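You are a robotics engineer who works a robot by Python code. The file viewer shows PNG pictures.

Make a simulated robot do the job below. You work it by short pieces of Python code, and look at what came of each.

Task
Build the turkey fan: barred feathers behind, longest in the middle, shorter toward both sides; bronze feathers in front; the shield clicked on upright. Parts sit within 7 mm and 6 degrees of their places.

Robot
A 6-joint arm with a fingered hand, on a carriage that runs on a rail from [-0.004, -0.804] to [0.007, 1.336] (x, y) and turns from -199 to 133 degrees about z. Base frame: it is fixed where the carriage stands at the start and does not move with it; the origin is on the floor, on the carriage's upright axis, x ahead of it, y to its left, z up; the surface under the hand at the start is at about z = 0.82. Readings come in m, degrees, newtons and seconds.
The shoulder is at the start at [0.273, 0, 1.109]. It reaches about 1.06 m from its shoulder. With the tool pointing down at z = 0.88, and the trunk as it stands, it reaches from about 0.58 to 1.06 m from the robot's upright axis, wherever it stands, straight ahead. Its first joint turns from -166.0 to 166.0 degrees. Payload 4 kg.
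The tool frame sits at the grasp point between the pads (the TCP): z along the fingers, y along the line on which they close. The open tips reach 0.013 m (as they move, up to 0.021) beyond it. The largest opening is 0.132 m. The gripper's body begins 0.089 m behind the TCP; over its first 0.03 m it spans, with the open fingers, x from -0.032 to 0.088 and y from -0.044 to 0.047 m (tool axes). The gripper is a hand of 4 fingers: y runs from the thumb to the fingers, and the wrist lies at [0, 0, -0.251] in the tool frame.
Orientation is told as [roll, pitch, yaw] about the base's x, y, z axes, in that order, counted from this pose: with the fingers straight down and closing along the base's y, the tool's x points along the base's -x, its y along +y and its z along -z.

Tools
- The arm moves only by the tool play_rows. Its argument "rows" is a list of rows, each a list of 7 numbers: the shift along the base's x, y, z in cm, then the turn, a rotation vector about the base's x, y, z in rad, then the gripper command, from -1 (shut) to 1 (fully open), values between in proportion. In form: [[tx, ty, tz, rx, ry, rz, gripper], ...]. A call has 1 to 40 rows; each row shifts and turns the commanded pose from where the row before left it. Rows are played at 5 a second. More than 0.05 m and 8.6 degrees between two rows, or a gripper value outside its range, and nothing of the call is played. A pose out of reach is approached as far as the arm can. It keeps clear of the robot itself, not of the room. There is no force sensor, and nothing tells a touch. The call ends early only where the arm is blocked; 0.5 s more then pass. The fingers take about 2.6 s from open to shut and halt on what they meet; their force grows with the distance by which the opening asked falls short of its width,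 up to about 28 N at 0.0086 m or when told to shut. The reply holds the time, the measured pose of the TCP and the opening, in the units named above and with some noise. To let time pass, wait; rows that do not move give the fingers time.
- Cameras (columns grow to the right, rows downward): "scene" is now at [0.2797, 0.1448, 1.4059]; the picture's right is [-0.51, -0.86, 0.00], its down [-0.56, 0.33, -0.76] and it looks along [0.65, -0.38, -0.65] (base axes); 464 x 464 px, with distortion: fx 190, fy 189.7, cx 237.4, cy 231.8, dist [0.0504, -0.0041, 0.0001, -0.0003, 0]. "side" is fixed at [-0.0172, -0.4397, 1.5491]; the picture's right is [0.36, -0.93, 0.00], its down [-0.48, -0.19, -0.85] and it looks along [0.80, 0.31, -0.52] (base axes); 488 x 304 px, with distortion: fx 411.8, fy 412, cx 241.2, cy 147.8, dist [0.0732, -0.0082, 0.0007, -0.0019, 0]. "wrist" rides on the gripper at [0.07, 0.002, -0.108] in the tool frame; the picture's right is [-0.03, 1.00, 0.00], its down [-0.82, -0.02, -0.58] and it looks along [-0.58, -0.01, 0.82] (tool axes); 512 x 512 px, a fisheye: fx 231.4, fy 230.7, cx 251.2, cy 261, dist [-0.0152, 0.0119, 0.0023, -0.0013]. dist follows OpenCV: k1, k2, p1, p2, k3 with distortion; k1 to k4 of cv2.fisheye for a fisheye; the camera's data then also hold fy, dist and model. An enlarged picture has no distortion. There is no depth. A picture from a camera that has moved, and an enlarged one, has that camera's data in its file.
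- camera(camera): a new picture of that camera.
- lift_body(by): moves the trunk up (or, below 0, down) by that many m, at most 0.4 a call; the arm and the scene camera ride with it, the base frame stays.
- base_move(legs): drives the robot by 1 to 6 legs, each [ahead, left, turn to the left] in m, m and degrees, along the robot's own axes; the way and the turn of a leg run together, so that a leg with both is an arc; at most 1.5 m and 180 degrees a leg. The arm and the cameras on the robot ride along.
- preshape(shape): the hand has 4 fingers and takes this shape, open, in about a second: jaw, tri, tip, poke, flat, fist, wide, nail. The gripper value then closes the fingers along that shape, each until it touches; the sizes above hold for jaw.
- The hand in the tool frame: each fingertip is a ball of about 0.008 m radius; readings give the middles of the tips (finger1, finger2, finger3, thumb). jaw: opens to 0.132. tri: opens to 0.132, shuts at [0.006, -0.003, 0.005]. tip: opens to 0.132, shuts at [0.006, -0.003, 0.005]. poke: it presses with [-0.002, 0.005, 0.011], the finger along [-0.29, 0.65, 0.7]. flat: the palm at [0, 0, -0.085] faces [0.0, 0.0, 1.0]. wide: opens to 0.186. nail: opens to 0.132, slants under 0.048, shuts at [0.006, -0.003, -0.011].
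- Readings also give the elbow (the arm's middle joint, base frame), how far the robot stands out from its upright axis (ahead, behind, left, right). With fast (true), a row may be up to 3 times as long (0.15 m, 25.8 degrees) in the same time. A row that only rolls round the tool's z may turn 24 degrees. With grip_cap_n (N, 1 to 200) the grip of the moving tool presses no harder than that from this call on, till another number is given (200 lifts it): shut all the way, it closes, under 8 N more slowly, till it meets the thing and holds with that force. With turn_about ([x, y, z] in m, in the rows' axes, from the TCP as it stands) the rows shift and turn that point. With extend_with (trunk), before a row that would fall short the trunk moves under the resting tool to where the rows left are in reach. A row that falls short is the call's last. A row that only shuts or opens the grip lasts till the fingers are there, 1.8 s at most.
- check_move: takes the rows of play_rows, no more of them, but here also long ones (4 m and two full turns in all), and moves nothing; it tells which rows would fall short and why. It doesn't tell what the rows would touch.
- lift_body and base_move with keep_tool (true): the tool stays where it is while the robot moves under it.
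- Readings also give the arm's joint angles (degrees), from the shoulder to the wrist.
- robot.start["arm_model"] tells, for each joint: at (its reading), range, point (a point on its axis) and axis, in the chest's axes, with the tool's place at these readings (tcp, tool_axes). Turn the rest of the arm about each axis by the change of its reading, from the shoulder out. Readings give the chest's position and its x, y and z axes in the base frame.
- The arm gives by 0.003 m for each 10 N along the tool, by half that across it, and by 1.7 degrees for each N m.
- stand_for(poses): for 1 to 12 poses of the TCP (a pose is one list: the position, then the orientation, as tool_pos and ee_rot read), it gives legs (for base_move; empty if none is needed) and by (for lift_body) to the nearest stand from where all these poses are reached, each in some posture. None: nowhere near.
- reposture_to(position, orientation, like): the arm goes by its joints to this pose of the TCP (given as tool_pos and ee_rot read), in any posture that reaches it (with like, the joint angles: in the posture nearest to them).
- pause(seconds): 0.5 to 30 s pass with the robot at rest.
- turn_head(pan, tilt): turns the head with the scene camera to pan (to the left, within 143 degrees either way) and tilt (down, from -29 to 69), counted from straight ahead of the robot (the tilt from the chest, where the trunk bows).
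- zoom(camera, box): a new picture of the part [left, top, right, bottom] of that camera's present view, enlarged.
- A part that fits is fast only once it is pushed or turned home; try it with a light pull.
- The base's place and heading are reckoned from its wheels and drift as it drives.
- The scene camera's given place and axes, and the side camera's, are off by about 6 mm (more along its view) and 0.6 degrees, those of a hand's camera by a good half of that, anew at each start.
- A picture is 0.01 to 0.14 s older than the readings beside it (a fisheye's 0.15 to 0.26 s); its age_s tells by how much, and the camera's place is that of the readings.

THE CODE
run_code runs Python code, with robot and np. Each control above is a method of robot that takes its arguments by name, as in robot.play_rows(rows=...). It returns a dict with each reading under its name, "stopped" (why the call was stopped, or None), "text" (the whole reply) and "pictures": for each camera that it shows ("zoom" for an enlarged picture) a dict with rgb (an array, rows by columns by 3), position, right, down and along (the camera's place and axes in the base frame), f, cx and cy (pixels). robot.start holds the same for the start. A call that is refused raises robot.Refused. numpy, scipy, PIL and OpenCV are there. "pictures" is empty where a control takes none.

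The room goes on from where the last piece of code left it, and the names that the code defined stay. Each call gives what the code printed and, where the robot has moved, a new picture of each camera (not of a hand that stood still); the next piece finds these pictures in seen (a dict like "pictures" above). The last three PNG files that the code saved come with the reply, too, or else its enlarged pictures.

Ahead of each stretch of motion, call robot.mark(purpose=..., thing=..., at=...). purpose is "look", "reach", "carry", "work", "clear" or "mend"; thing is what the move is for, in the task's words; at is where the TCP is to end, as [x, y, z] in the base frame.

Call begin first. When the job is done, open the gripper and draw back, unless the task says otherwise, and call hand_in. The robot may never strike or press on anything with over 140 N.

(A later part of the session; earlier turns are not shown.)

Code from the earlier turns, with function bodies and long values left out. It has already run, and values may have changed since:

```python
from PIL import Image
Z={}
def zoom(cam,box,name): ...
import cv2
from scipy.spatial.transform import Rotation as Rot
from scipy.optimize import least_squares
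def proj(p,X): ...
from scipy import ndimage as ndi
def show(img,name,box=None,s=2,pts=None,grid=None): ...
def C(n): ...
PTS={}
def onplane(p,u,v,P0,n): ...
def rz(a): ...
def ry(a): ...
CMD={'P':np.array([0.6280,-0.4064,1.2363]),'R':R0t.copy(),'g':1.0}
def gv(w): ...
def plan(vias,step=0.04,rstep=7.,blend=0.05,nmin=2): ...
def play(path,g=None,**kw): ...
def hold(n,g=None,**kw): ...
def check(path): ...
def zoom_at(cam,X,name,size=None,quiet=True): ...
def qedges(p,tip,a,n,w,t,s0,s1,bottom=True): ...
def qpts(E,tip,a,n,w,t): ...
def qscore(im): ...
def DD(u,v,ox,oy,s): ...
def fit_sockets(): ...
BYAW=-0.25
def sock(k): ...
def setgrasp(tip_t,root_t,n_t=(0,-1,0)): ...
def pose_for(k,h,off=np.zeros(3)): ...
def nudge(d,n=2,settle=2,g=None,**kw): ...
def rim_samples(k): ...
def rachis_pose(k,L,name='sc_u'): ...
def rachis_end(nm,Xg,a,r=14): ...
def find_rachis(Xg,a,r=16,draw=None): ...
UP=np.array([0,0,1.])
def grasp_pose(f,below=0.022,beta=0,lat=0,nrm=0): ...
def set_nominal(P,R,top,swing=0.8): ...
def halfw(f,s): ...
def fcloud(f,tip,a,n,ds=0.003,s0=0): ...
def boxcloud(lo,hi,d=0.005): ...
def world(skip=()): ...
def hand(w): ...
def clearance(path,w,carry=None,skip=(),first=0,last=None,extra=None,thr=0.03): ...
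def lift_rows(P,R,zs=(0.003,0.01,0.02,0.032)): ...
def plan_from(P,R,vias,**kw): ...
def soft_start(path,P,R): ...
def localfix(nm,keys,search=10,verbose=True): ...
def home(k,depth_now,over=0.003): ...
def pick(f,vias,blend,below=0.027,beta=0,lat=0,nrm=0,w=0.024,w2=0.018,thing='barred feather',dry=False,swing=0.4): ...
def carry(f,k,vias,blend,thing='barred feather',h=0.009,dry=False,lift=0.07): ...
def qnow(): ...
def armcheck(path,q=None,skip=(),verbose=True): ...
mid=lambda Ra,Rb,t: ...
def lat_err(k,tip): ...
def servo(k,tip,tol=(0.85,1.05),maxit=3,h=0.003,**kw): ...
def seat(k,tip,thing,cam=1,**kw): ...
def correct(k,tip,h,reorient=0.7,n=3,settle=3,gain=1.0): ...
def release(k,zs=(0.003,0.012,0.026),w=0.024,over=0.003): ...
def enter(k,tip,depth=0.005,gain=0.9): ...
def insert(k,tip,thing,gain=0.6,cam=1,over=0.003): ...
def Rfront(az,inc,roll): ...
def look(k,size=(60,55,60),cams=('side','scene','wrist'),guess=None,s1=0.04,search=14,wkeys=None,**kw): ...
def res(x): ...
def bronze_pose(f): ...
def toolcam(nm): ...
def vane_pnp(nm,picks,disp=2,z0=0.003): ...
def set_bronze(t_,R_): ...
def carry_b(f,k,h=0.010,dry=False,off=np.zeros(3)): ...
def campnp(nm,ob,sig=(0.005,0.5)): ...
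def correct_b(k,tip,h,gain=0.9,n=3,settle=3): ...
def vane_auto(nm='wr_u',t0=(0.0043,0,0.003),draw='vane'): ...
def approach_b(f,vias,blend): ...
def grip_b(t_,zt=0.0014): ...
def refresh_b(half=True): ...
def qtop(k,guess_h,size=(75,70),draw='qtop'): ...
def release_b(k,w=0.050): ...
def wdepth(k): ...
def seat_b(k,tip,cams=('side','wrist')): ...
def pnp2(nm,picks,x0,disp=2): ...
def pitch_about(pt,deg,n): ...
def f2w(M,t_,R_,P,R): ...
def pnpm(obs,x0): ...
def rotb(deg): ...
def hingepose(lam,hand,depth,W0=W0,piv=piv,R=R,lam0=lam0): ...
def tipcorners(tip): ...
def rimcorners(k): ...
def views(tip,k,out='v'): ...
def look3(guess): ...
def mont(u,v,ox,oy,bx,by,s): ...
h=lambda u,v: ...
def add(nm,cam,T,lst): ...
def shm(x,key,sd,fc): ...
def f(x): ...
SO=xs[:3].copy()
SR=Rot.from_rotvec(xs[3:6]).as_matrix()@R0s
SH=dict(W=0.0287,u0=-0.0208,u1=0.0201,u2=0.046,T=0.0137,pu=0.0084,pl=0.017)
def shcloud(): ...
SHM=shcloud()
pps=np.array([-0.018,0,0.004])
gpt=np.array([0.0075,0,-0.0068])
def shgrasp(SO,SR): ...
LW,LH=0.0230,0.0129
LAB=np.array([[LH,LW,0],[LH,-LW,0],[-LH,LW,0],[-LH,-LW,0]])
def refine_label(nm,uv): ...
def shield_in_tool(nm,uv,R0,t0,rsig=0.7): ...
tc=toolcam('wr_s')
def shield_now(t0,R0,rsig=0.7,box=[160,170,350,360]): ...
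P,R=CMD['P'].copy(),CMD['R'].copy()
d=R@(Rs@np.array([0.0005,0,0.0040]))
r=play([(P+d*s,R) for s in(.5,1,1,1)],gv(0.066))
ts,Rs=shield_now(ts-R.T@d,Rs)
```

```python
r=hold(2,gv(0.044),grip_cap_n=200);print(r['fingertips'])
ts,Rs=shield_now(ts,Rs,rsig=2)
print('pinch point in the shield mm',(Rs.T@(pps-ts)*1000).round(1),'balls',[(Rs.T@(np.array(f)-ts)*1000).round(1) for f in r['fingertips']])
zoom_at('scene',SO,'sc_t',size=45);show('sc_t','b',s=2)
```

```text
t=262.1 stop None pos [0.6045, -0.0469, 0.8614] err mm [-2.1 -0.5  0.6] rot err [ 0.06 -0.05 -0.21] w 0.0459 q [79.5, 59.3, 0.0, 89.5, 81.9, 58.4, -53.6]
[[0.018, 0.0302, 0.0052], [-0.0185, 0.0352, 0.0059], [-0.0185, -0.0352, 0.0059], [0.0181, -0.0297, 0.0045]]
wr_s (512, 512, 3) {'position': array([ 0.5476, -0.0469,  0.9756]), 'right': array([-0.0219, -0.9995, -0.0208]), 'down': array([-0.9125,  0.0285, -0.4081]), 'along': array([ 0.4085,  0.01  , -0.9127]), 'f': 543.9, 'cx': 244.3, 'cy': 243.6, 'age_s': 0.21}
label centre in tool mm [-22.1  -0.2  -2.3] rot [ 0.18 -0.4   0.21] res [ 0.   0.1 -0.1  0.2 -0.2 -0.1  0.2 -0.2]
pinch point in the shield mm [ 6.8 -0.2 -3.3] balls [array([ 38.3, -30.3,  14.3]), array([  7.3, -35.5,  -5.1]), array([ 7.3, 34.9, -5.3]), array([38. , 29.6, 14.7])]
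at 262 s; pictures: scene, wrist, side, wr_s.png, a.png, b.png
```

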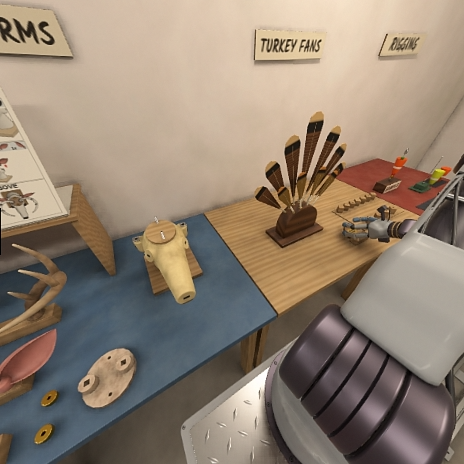

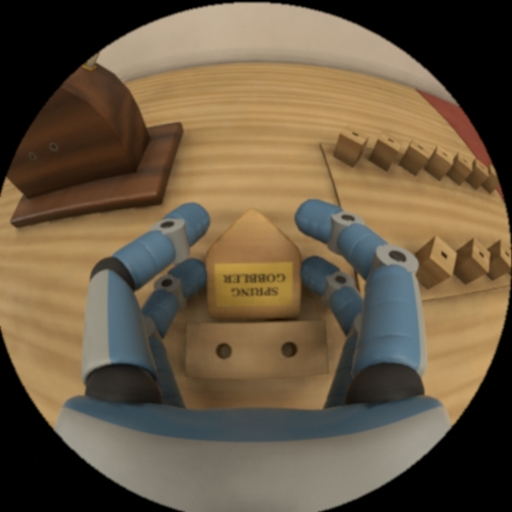

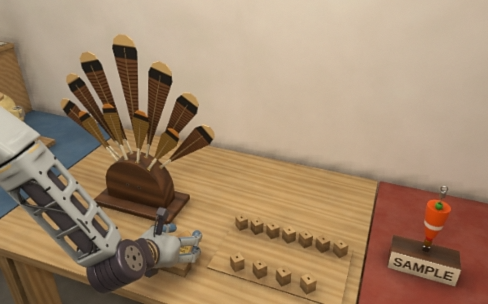

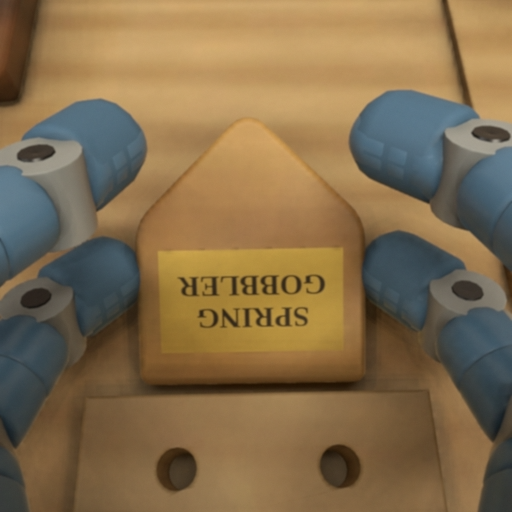

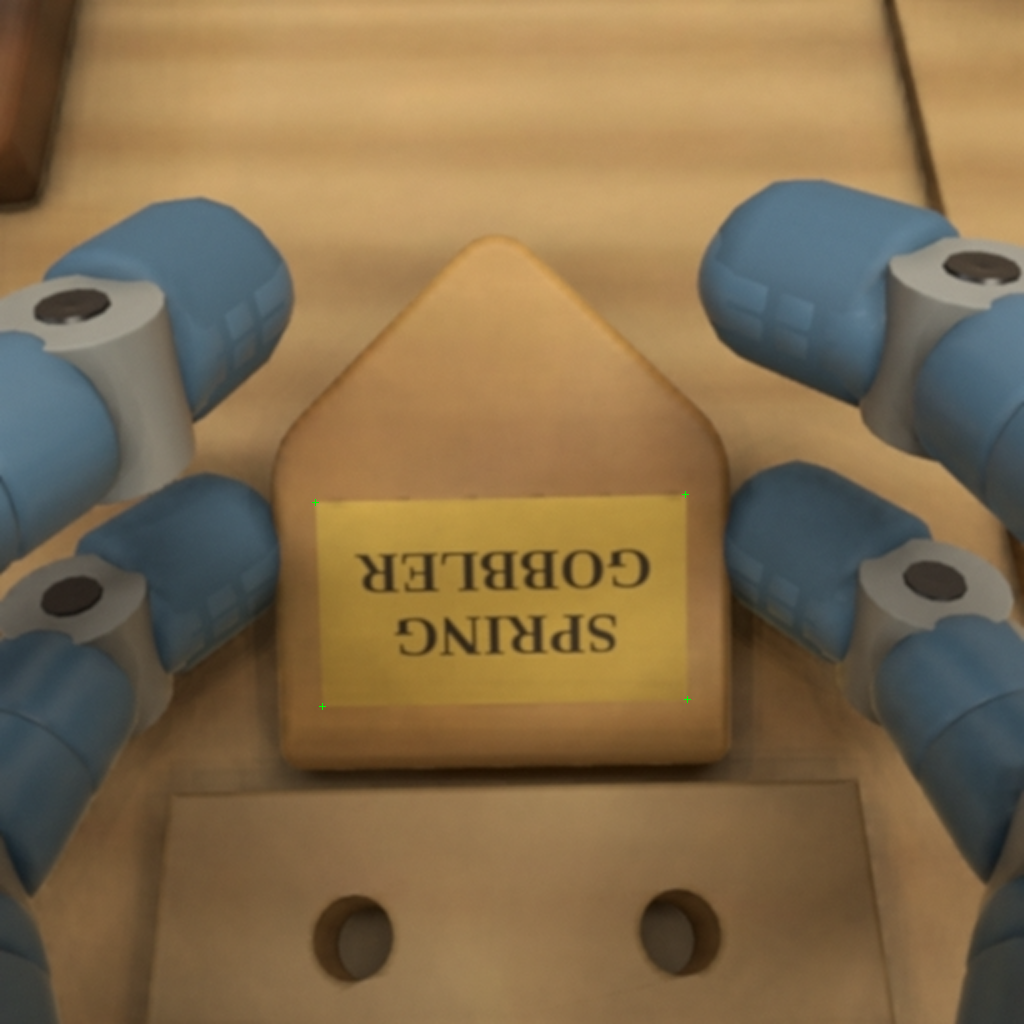

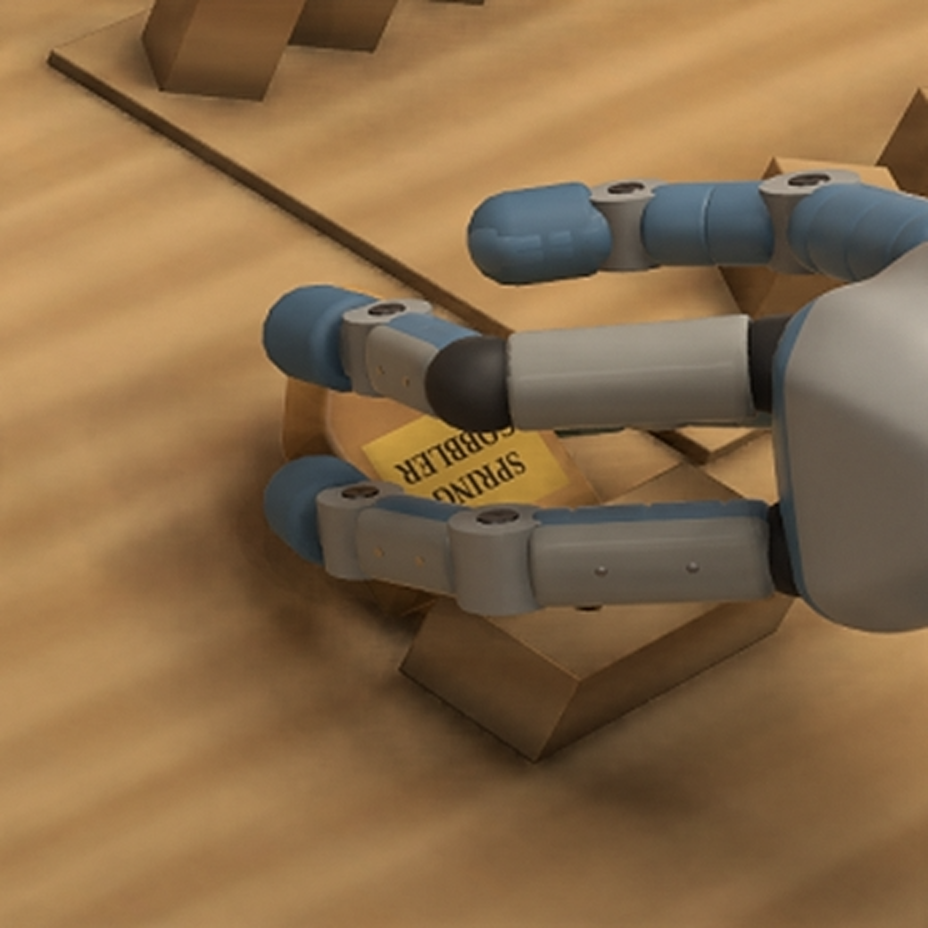

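```python
n=sock('F2')[2];ring=(PTS['ringL']+PTS['ringR'])/2;print(n,ring,BYAW)
SF=np.stack([-UP,np.cross(n,-UP),n],1)
PIN=np.array([SH['pu'],0,-SH['T']-SH['pl']])
def shpose(gap,off=np.zeros(3)):
    R=SF@Rs.T;return ring+n*gap+off-R@(ts+Rs@PIN),R
P1,R1=shpose(0.012,np.array([0,0,-0.003]));print(P1,R1)
P,R=CMD['P'].copy(),CMD['R'].copy()
Rmid=mid(R@rz(90),R1@rz(-90),0.5)
vias=[(P+[0.003,0,0.035],R),(np.array([0.615,0.03,0.935]),Rmid),(P1+n*0.03+UP*0.004,R1),(P1,R1)]
path=plan(vias,blend=[0.02,0.05,0.02],rstep=8.,step=0.03);path=soft_start(path,P,R)+[path[-1]]*3
EX=SHM@Rs.T+ts
sv=dict(CMD);real=np.array([0,0,0.003]);CMD['P']=P+real
clearance([(p+real,r_) for p,r_ in path],0.054,skip=('shield',),extra=EX,thr=0.03);clearance([(p+real,r_) for p,r_ in path],0.054,skip=('shield',),extra=EX,thr=0.03,first=5)
CMD.update(sv)
Q=armcheck(path,skip=('shield',));print(Q[-1].round());check(path)
print(min(((EX@r_.T+p)[:,2].min()) for p,r_ in path[4:]))
Pf,Rf=shpose(-SH['pl']);CMD['P'],CMD['R']=Pf,Rf
clearance([(Pf,Rf)],0.054,skip=('shield',));clearance([(Pf,Rf)],0.07,skip=('shield',));CMD.update(sv);armcheck([(Pf,Rf)],q=Q[-1],skip=('shield',))
```

```text
[-1.      0.0044  0.    ] [0.7072 0.1509 0.899 ] -0.25
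[0.6551 0.1513 0.8842] [[-0.5132  0.0001  0.8587]
 [-0.0006  1.     -0.0005]
 [-0.8587 -0.0008 -0.5132]]
rows 30 clearances mm {'hand-table': (np.float64(13.5), 0), 'hand-block': (np.float64(8.1), 0), 'part-block': (np.float64(3.9), 0), 'part-plinth': (np.float64(19.8), 27), 'part-base': (np.float64(12.0), 26), 'hand-base': (np.float64(29.7), 26), 'hand-plinth': (np.float64(28.4), 27)}
rows 30 clearances mm {'part-block': (np.float64(18.6), 5), 'hand-block': (np.float64(28.0), 7), 'part-plinth': (np.float64(19.8), 27), 'part-base': (np.float64(12.0), 26), 'hand-base': (np.float64(29.7), 26), 'hand-plinth': (np.float64(28.4), 27)}
arm clearance (np.float64(0.076), np.str_('block'), 0) wall 0.496 table 0.068 limit margin [85. 59. 22. 58. 57. 70.] max step [2. 2. 2. 2. 0. 8.]
[ 68.  46. 124. 106.  56. 102.]
every row is in reach
fingertips at the last pose, as now bent (base frame): [[0.65, 0.181, 0.867], [0.669, 0.186, 0.898], [0.669, 0.116, 0.898], [0.65, 0.121, 0.867]]
0.8577500594763113
rows 1 clearances mm {'hand-Q0': (np.float64(27.0), 0), 'hand-Q3': (np.float64(26.5), 0), 'hand-base': (np.float64(0.8), 0), 'hand-plinth': (np.float64(17.5), 0)}
rows 1 clearances mm {'hand-Q0': (np.float64(28.9), 0), 'hand-Q3': (np.float64(28.1), 0), 'hand-base': (np.float64(0.8), 0), 'hand-plinth': (np.float64(17.4), 0)}
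arm clearance (np.float64(0.114), np.str_('base'), 0) wall 0.467 table 0.091 limit margin [99. 72. 25. 56. 60. 69.] max step
at 262 s; pictures: scene, wrist, side
```

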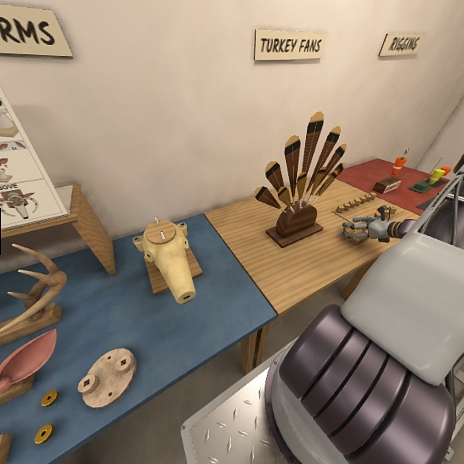

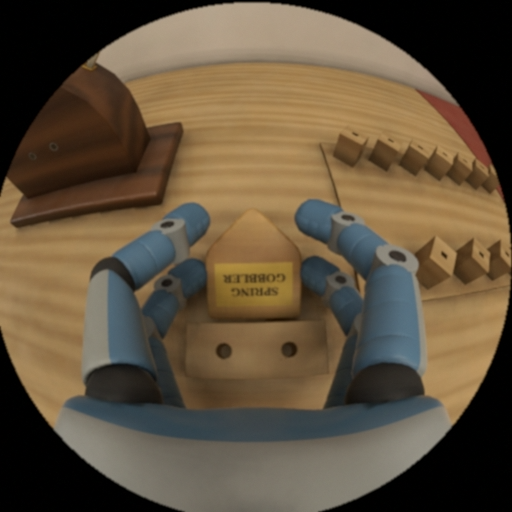

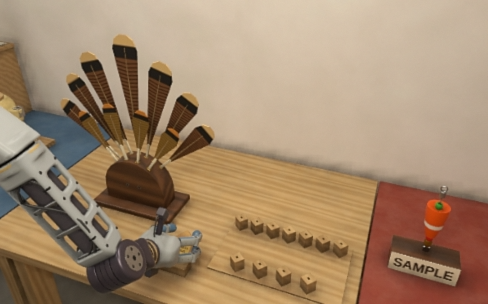

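```python
robot.mark(purpose='carry',thing='shield',at=P1.tolist())
r=play(path);print(r['fingertips'])
ts,Rs=shield_now(ts,Rs,rsig=2)
zoom_at('scene',ring+n*0.02,'sc_t',size=45);zoom_at('side',ring+n*0.02,'sd_t',size=70)
show('sc_t','b',s=2);show('sd_t','c',s=2)
```

```text
t=268.3 stop None pos [0.6545, 0.1521, 0.8858] err mm [-0.6  0.8  1.6] rot err [-0.    0.23 -0.08] w 0.0457 q [68.4, 45.5, 0.0, 123.9, 105.3, 55.5, 101.8]
[[0.018, 0.0302, 0.0052], [-0.0178, 0.0342, 0.0062], [-0.0186, -0.0341, 0.0052], [0.0181, -0.0297, 0.0045]]
wr_s (512, 512, 3) {'position': array([0.5252, 0.1534, 0.8811]), 'right': array([0.0117, 0.9997, 0.0216]), 'down': array([-0.0726, -0.0207,  0.9971]), 'along': array([ 0.9973, -0.0133,  0.0723]), 'f': 543.9, 'cx': 244.3, 'cy': 243.6, 'age_s': 0.236}
label centre in tool mm [-22.1  -0.4  -3.1] rot [-0.03  0.54  0.03] res [ 0.1  0.2 -0.1  0.2 -0.4 -0.2  0.3 -0.2]
at 268 s; pictures: scene, wrist, side, a.png, b.png, c.png
```

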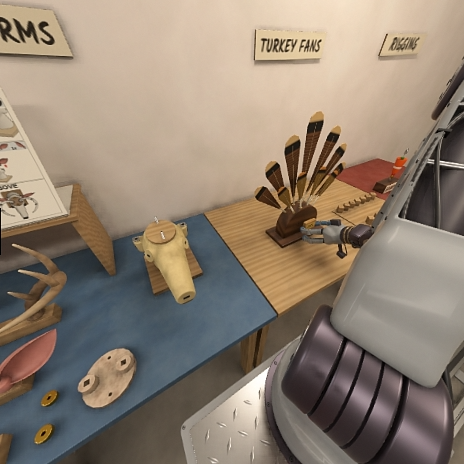

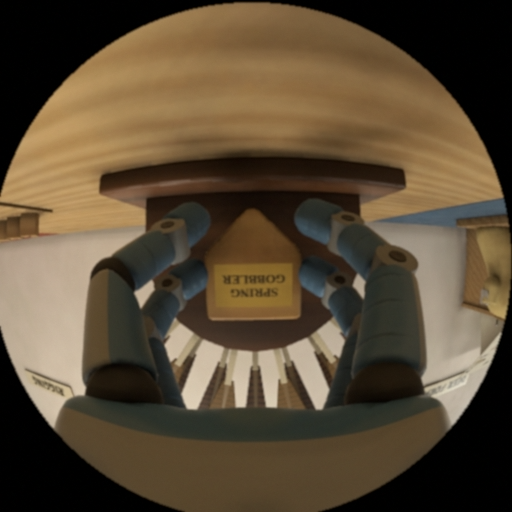

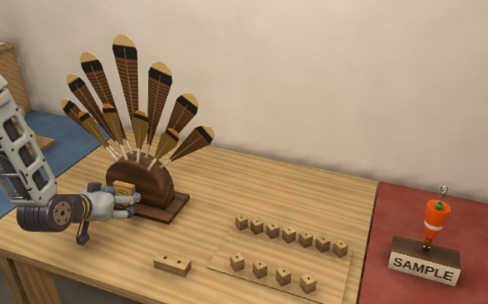

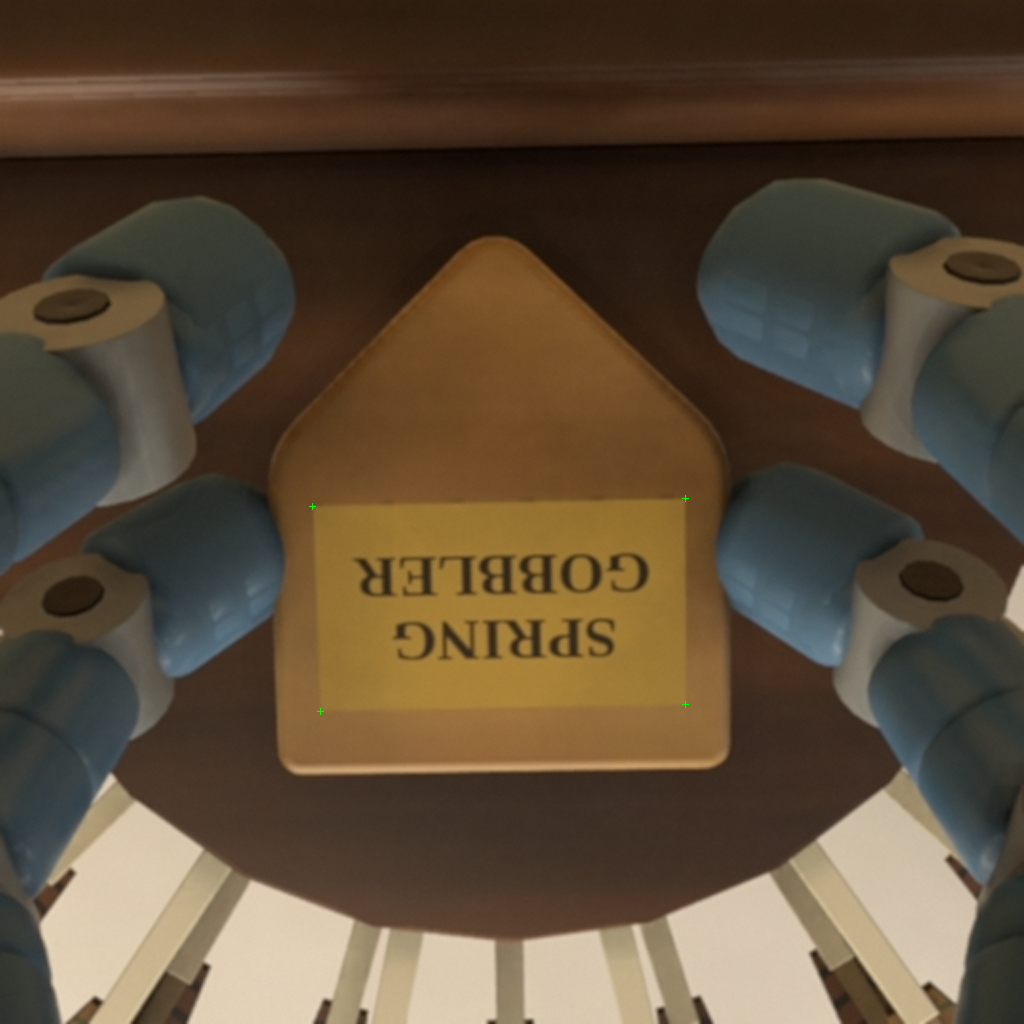

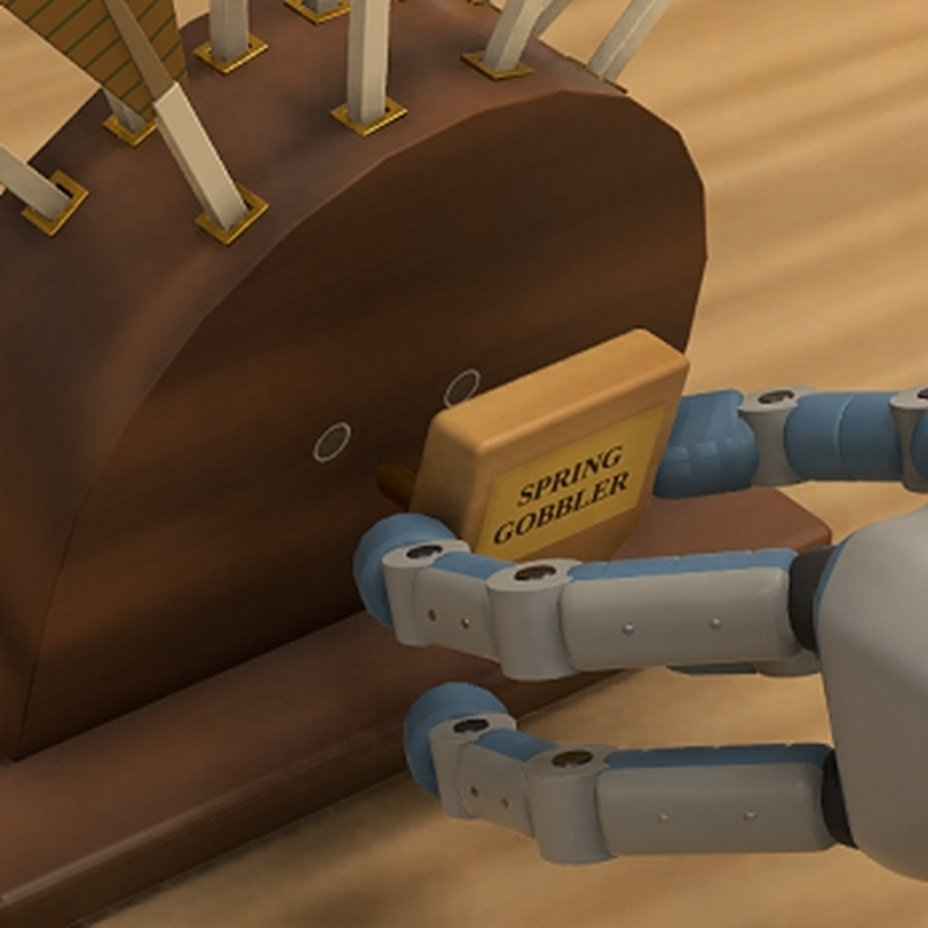

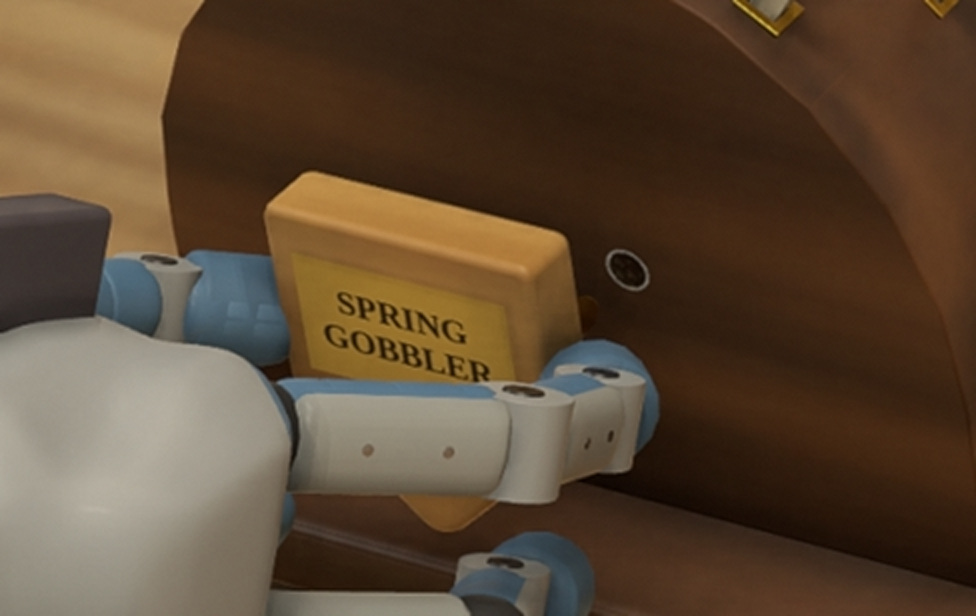

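```python
def ringfix(nm,keys):
    p=C(nm);g=cv2.GaussianBlur(Z[nm]['rgb'][...,2].astype(np.float32),(0,0),0.6);best=(-1,)
    e1=np.cross(n,UP);t=np.linspace(0,2*np.pi,40,endpoint=False)
    for rad in np.arange(0.0034,0.0052,0.0002):
        q=proj(p,np.concatenate([PTS[k_]+rad*(np.cos(t)[:,None]*e1+np.sin(t)[:,None]*UP) for k_ in keys]))
        for du in np.arange(-4,4.1,.25):
            for dv in np.arange(-4,4.1,.25):
                v=np.minimum(90,ndi.map_coordinates(g,(q+[du,dv]).T[::-1],order=1)).mean()
                if v>best[0]: best=(v,du,dv,rad)
    print(nm,np.round(best,4));Z[nm]=dict(Z[nm]);Z[nm]['cx']+=best[1];Z[nm]['cy']+=best[2]
ringfix('sc_t',['ringL']);ringfix('sd_t',['ringR'])
ey=np.cross(UP,-n);print(ey)
def pinviews(d=None,out='v',hw=40,s=7):
    ims=[]
    for nm,key in(('sc_t','ringL'),('sd_t','ringR')):
        p=C(nm);u,v=proj(p,PTS[key]+n*0.012)[0];u=int(u);v=int(v)
        im=np.clip(255*(Z[nm]['rgb']/130.)**0.8,0,255).astype(np.uint8)
        pts=[PTS[key]+n*x for x in(0,.005,.010,.015,.02,.025)]
        c_=show(im,None,box=[u-hw,v-hw,u+hw,v+hw],s=s,pts=proj(p,pts));print(nm,'origin',u-hw,v-hw,'px/mm (n,y,z):',((proj(p,[PTS[key]+n*.012+e*.001 for e in(n,ey,UP)])-proj(p,PTS[key]+n*.012))*s).round(1).tolist())
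        ims.append(c_)
    Image.fromarray(np.hstack(ims)).save(out+'.png')
pinviews()
```

```text
sc_t [55.7216  0.      0.75    0.0042]
sd_t [63.0036 -0.25    0.      0.0044]
[ 0.0044  1.     -0.    ]
sc_t origin 146 196 px/mm (n,y,z): [[12.3, 9.4], [-12.9, 5.5], [3.6, -13.5]]
sd_t origin 255 112 px/mm (n,y,z): [[-10.6, 10.6], [-16.0, -4.0], [-2.6, -15.1]]
at 268 s; pictures: v.png
```

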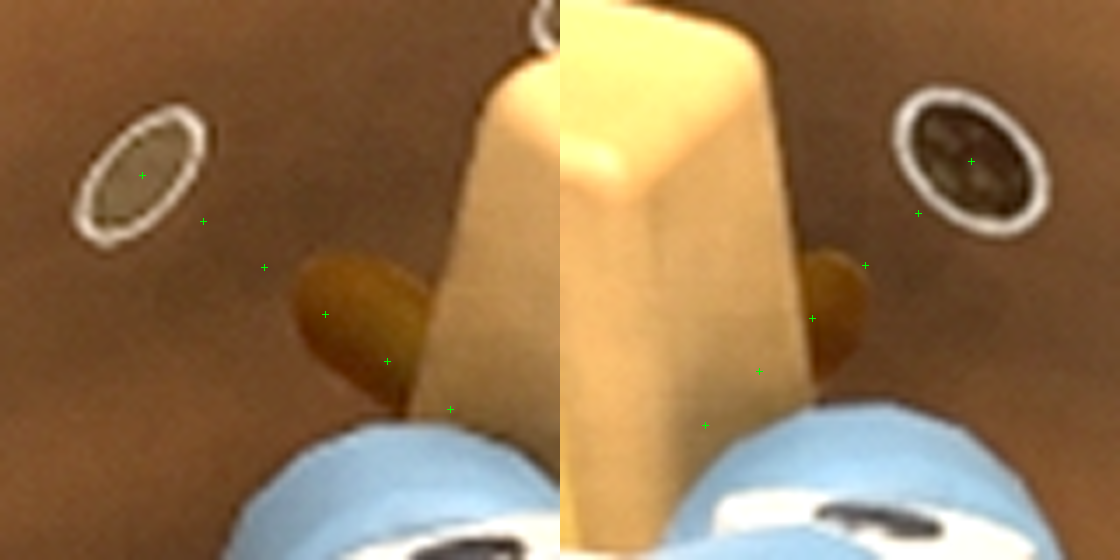

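```python
def shfit(obs,P0,R0):
    def f(x):
        R=Rot.from_rotvec(x[3:]).as_matrix()@R0
        return np.concatenate([(proj(C(nm),x[:3]+R@np.array(M))[0]-np.array(uv))/sg for nm,M,uv,sg in obs]+[x[3:]/np.radians(5)])
    s=least_squares(f,[*P0,0,0,0],x_scale=[1e-3]*3+[1e-2]*3);R=Rot.from_rotvec(s.x[3:]).as_matrix()@R0
    pin=s.x[:3]+R@PIN-ring;print('rot deg',np.degrees(s.x[3:]).round(2),'pin mid: gap %.1f y %.1f z %.1f'%(pin@n*1e3,pin@ey*1e3,pin[2]*1e3),'res',s.fun.round(1));return s.x[:3],R
ims=[]
for nm in('sc_t','sd_t'):
    L=(CMD['P']+CMD['R']@ts+[0,0,0.003])+LAB@SF.T;q=proj(C(nm),L);u,v=q.mean(0).astype(int);print(nm,u-65,v-65,q.round(1).tolist())
    ims.append(show(nm,None,box=[u-65,v-65,u+65,v+65],s=5,grid=20))
Image.fromarray(np.hstack(ims)).save('a.png')
```

```text
sc_t 216 182 [[316.2, 254.3], [232.1, 291.5], [332.6, 203.9], [247.0, 240.8]]
sd_t 136 105 [[260.0, 212.9], [154.6, 185.2], [249.8, 156.0], [143.2, 128.8]]
at 268 s; pictures: a.png
```

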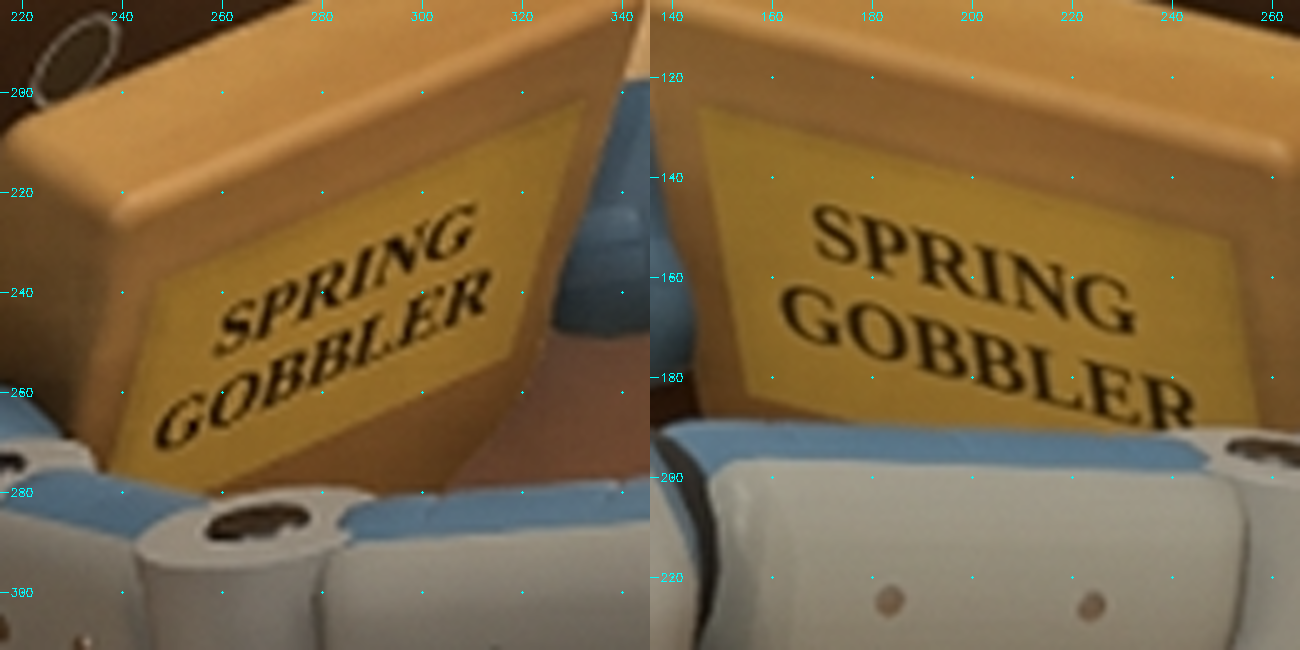

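```python
m1=lambda u,v:mont(u,v,0,0,216,182,5);m2=lambda u,v:mont(u,v,650,0,136,105,5)
ob=[('sc_t',LAB[3],m1(159,282),.4),('sc_t',LAB[2],m1(585,98),.4),('sc_t',LAB[0],m1(510,355),.4),('sd_t',LAB[3],m2(697,104),.4),('sd_t',LAB[2],m2(1230,241),.4),('sd_t',LAB[1],m2(749,393),.4)]
Pl,Rl=shfit(ob,CMD['P']+CMD['R']@ts,SF);print(Pl,(Pl-CMD['P']-CMD['R']@ts)*1000)
print('from hand',np.degrees(Rot.from_matrix(CMD['R']@Rs@SF.T).as_rotvec()))
```

```text
rot deg [ 0.11  1.47 -0.04] pin mid: gap 12.6 y -0.6 z 0.6 res [-0.9 -1.2  0.3 -0.8 -0.3 -0.8 -0.1  1.1 -0.2  1.1 -0.7  0.2  0.   0.3 -0. ]
[0.6641 0.1504 0.9087] [ 0.3448 -0.4138  3.9333]
from hand [0.047  0.5397 0.0103]
at 268 s; pictures: none, as the robot has not moved
```

```python
P,R=CMD['P'].copy(),CMD['R'].copy();pinT=ts+Rs@PIN;W=P+R@pinT
d=-n*0.0088+ey*0.0005-UP*0.0008
path=[]
for s in(.2,.55,.85,1,1,1,1):
    Ri=ry(-1.0*s)@R;path.append((W+d*s-Ri@pinT,Ri))
robot.mark(purpose='carry',thing='shield',at=path[-1][0].tolist())
r=play(path)
def shlook(gap):
    zoom_at('scene',ring+n*0.02,'sc_t',size=45);zoom_at('side',ring+n*0.02,'sd_t',size=70)
    for nm,sh in(('sc_t',(0,.75)),('sd_t',(-.25,0))): Z[nm]=dict(Z[nm]);Z[nm]['cx']+=sh[0];Z[nm]['cy']+=sh[1]
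    pinviews();ims=[]
    for nm in('sc_t','sd_t'):
        L=ring+n*gap-SF@PIN+LAB@SF.T;q=proj(C(nm),L);u,v=q.mean(0).astype(int);print(nm,u-65,v-65,q.round(1).tolist())
        ims.append(show(nm,None,box=[u-65,v-65,u+65,v+65],s=5,pts=q))
    Image.fromarray(np.hstack(ims)).save('b.png')
ts,Rs=shield_now(ts,Rs,rsig=1)
shlook(0.004)
```

```text
t=269.8 stop None pos [0.663, 0.1511, 0.884] err mm [-1.1 -0.7  1.3] rot err [-0.1   0.13  0.05] w 0.0457 q [67.5, 46.5, 0.0, 123.2, 106.6, 56.5, 101.3]
wr_s (512, 512, 3) {'position': array([0.5347, 0.1529, 0.8774]), 'right': array([0.012 , 0.9997, 0.0186]), 'down': array([-0.0934, -0.0174,  0.9955]), 'along': array([ 0.9955, -0.0137,  0.0932]), 'f': 543.9, 'cx': 244.3, 'cy': 243.6, 'age_s': 0.21}
label centre in tool mm [-22.1  -0.5  -3.1] rot [-0.16  0.   -0.16] res [ 0.2  0.2 -0.   0.1 -0.4 -0.2  0.2 -0.2]
sc_t origin 146 196 px/mm (n,y,z): [[12.3, 9.4], [-12.9, 5.5], [3.6, -13.5]]
sd_t origin 255 112 px/mm (n,y,z): [[-10.6, 10.6], [-16.0, -4.0], [-2.6, -15.1]]
sc_t 200 171 [[299.5, 243.5], [215.6, 280.2], [315.4, 193.3], [230.0, 229.6]]
sd_t 150 93 [[273.4, 199.9], [168.5, 172.6], [263.4, 143.3], [157.3, 116.4]]
at 270 s; pictures: scene, wrist, side, a.png, v.png, b.png
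```

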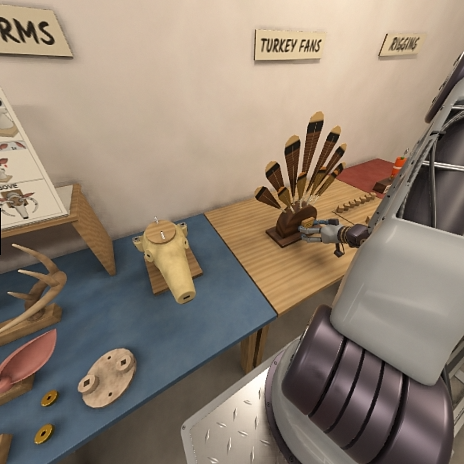

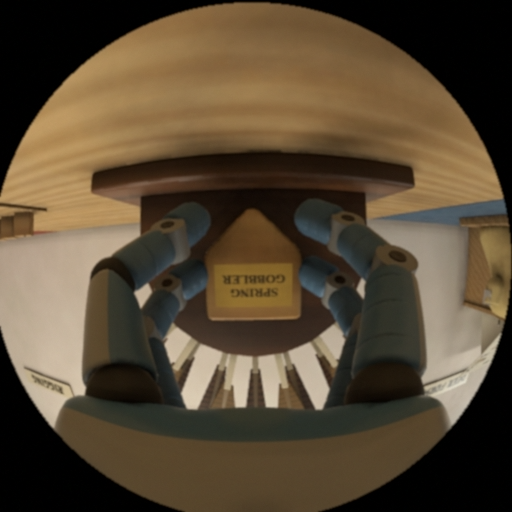

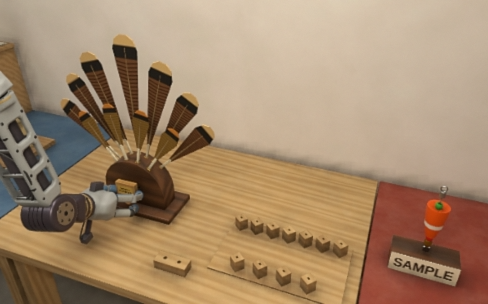

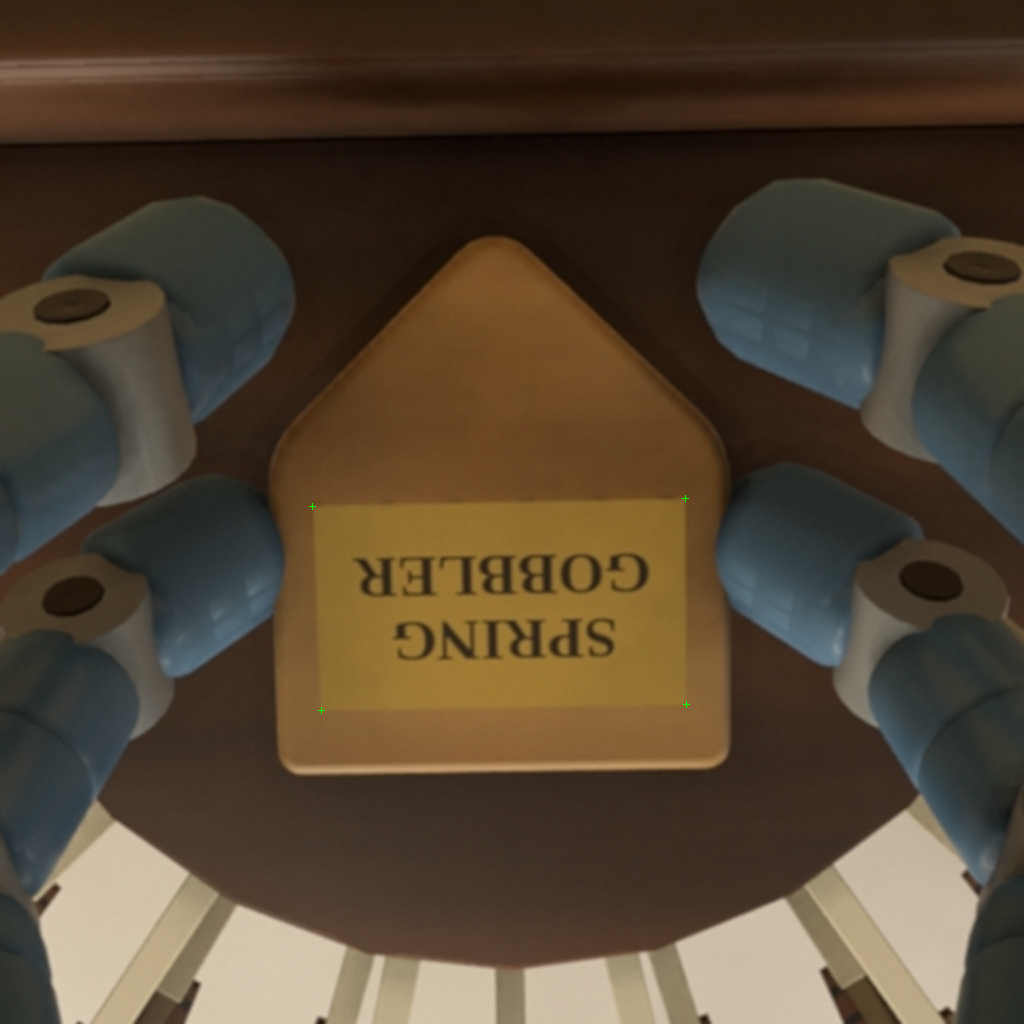

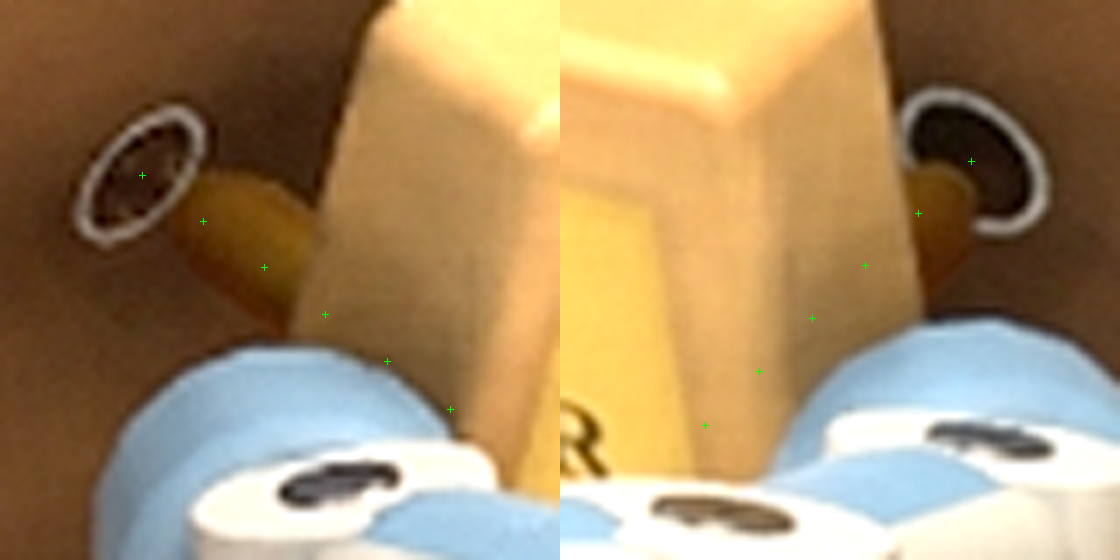

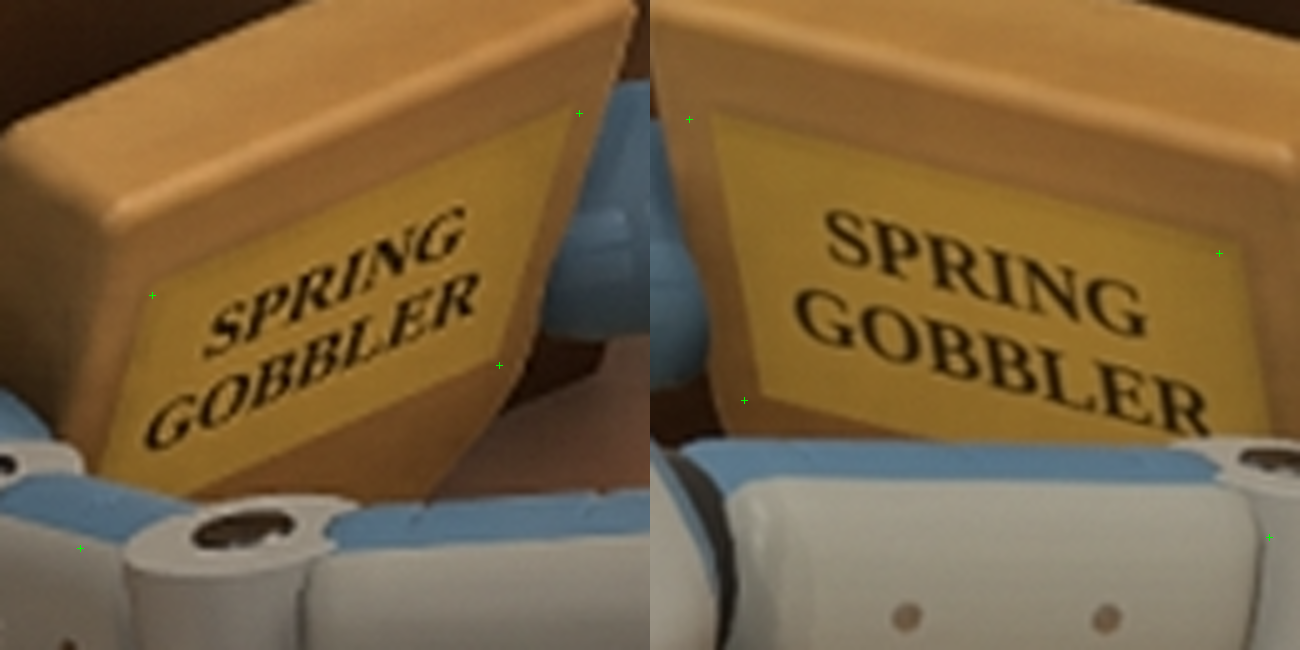

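```python
P,R=CMD['P'].copy(),CMD['R'].copy();lat=ey*0.0008-UP*0.0003
robot.mark(purpose='work',thing='shield',at=(P-n*0.020).tolist())
r=play([(P+lat*f-n*x,R) for f,x in((.7,.001),(1,.003),(1,.0055),(1,.008),(1,.010),(1,.011),(1,.011),(1,.011),(1,.011))]);print(r['fingertips'])
ts,Rs=shield_now(ts,Rs,rsig=1)
shlook(-0.008)
```

```text
t=271.7 stop None pos [0.6747, 0.1512, 0.8835] err mm [-0.4 -1.3  1.1] rot err [-0.1   0.03 -0.05] w 0.0457 q [66.3, 46.8, 0.0, 122.5, 107.6, 56.3, 101.6]
[[0.018, 0.0302, 0.0052], [-0.0178, 0.0342, 0.0062], [-0.0186, -0.0341, 0.0052], [0.0181, -0.0297, 0.0045]]
wr_s (512, 512, 3) {'position': array([0.5443, 0.1535, 0.8757]), 'right': array([0.0104, 0.9997, 0.0198]), 'down': array([-0.0918, -0.0188,  0.9956]), 'along': array([ 0.9957, -0.0122,  0.0916]), 'f': 543.9, 'cx': 244.3, 'cy': 243.6, 'age_s': 0.218}
label centre in tool mm [-22.   -0.5  -3.2] rot [-0.06 -0.64  0.17] res [ 0.   0.3 -0.   0.3 -0.3 -0.3  0.3 -0.3]
sc_t origin 146 196 px/mm (n,y,z): [[12.3, 9.4], [-12.9, 5.5], [3.6, -13.5]]
sd_t origin 255 112 px/mm (n,y,z): [[-10.6, 10.6], [-16.0, -4.0], [-2.6, -15.1]]
sc_t 178 155 [[277.6, 227.7], [194.1, 263.7], [292.9, 177.6], [207.9, 213.3]]
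sd_t 169 74 [[291.9, 181.3], [187.7, 154.5], [282.2, 124.9], [176.9, 98.5]]
at 272 s; pictures: scene, wrist, side, a.png, v.png, b.png
```

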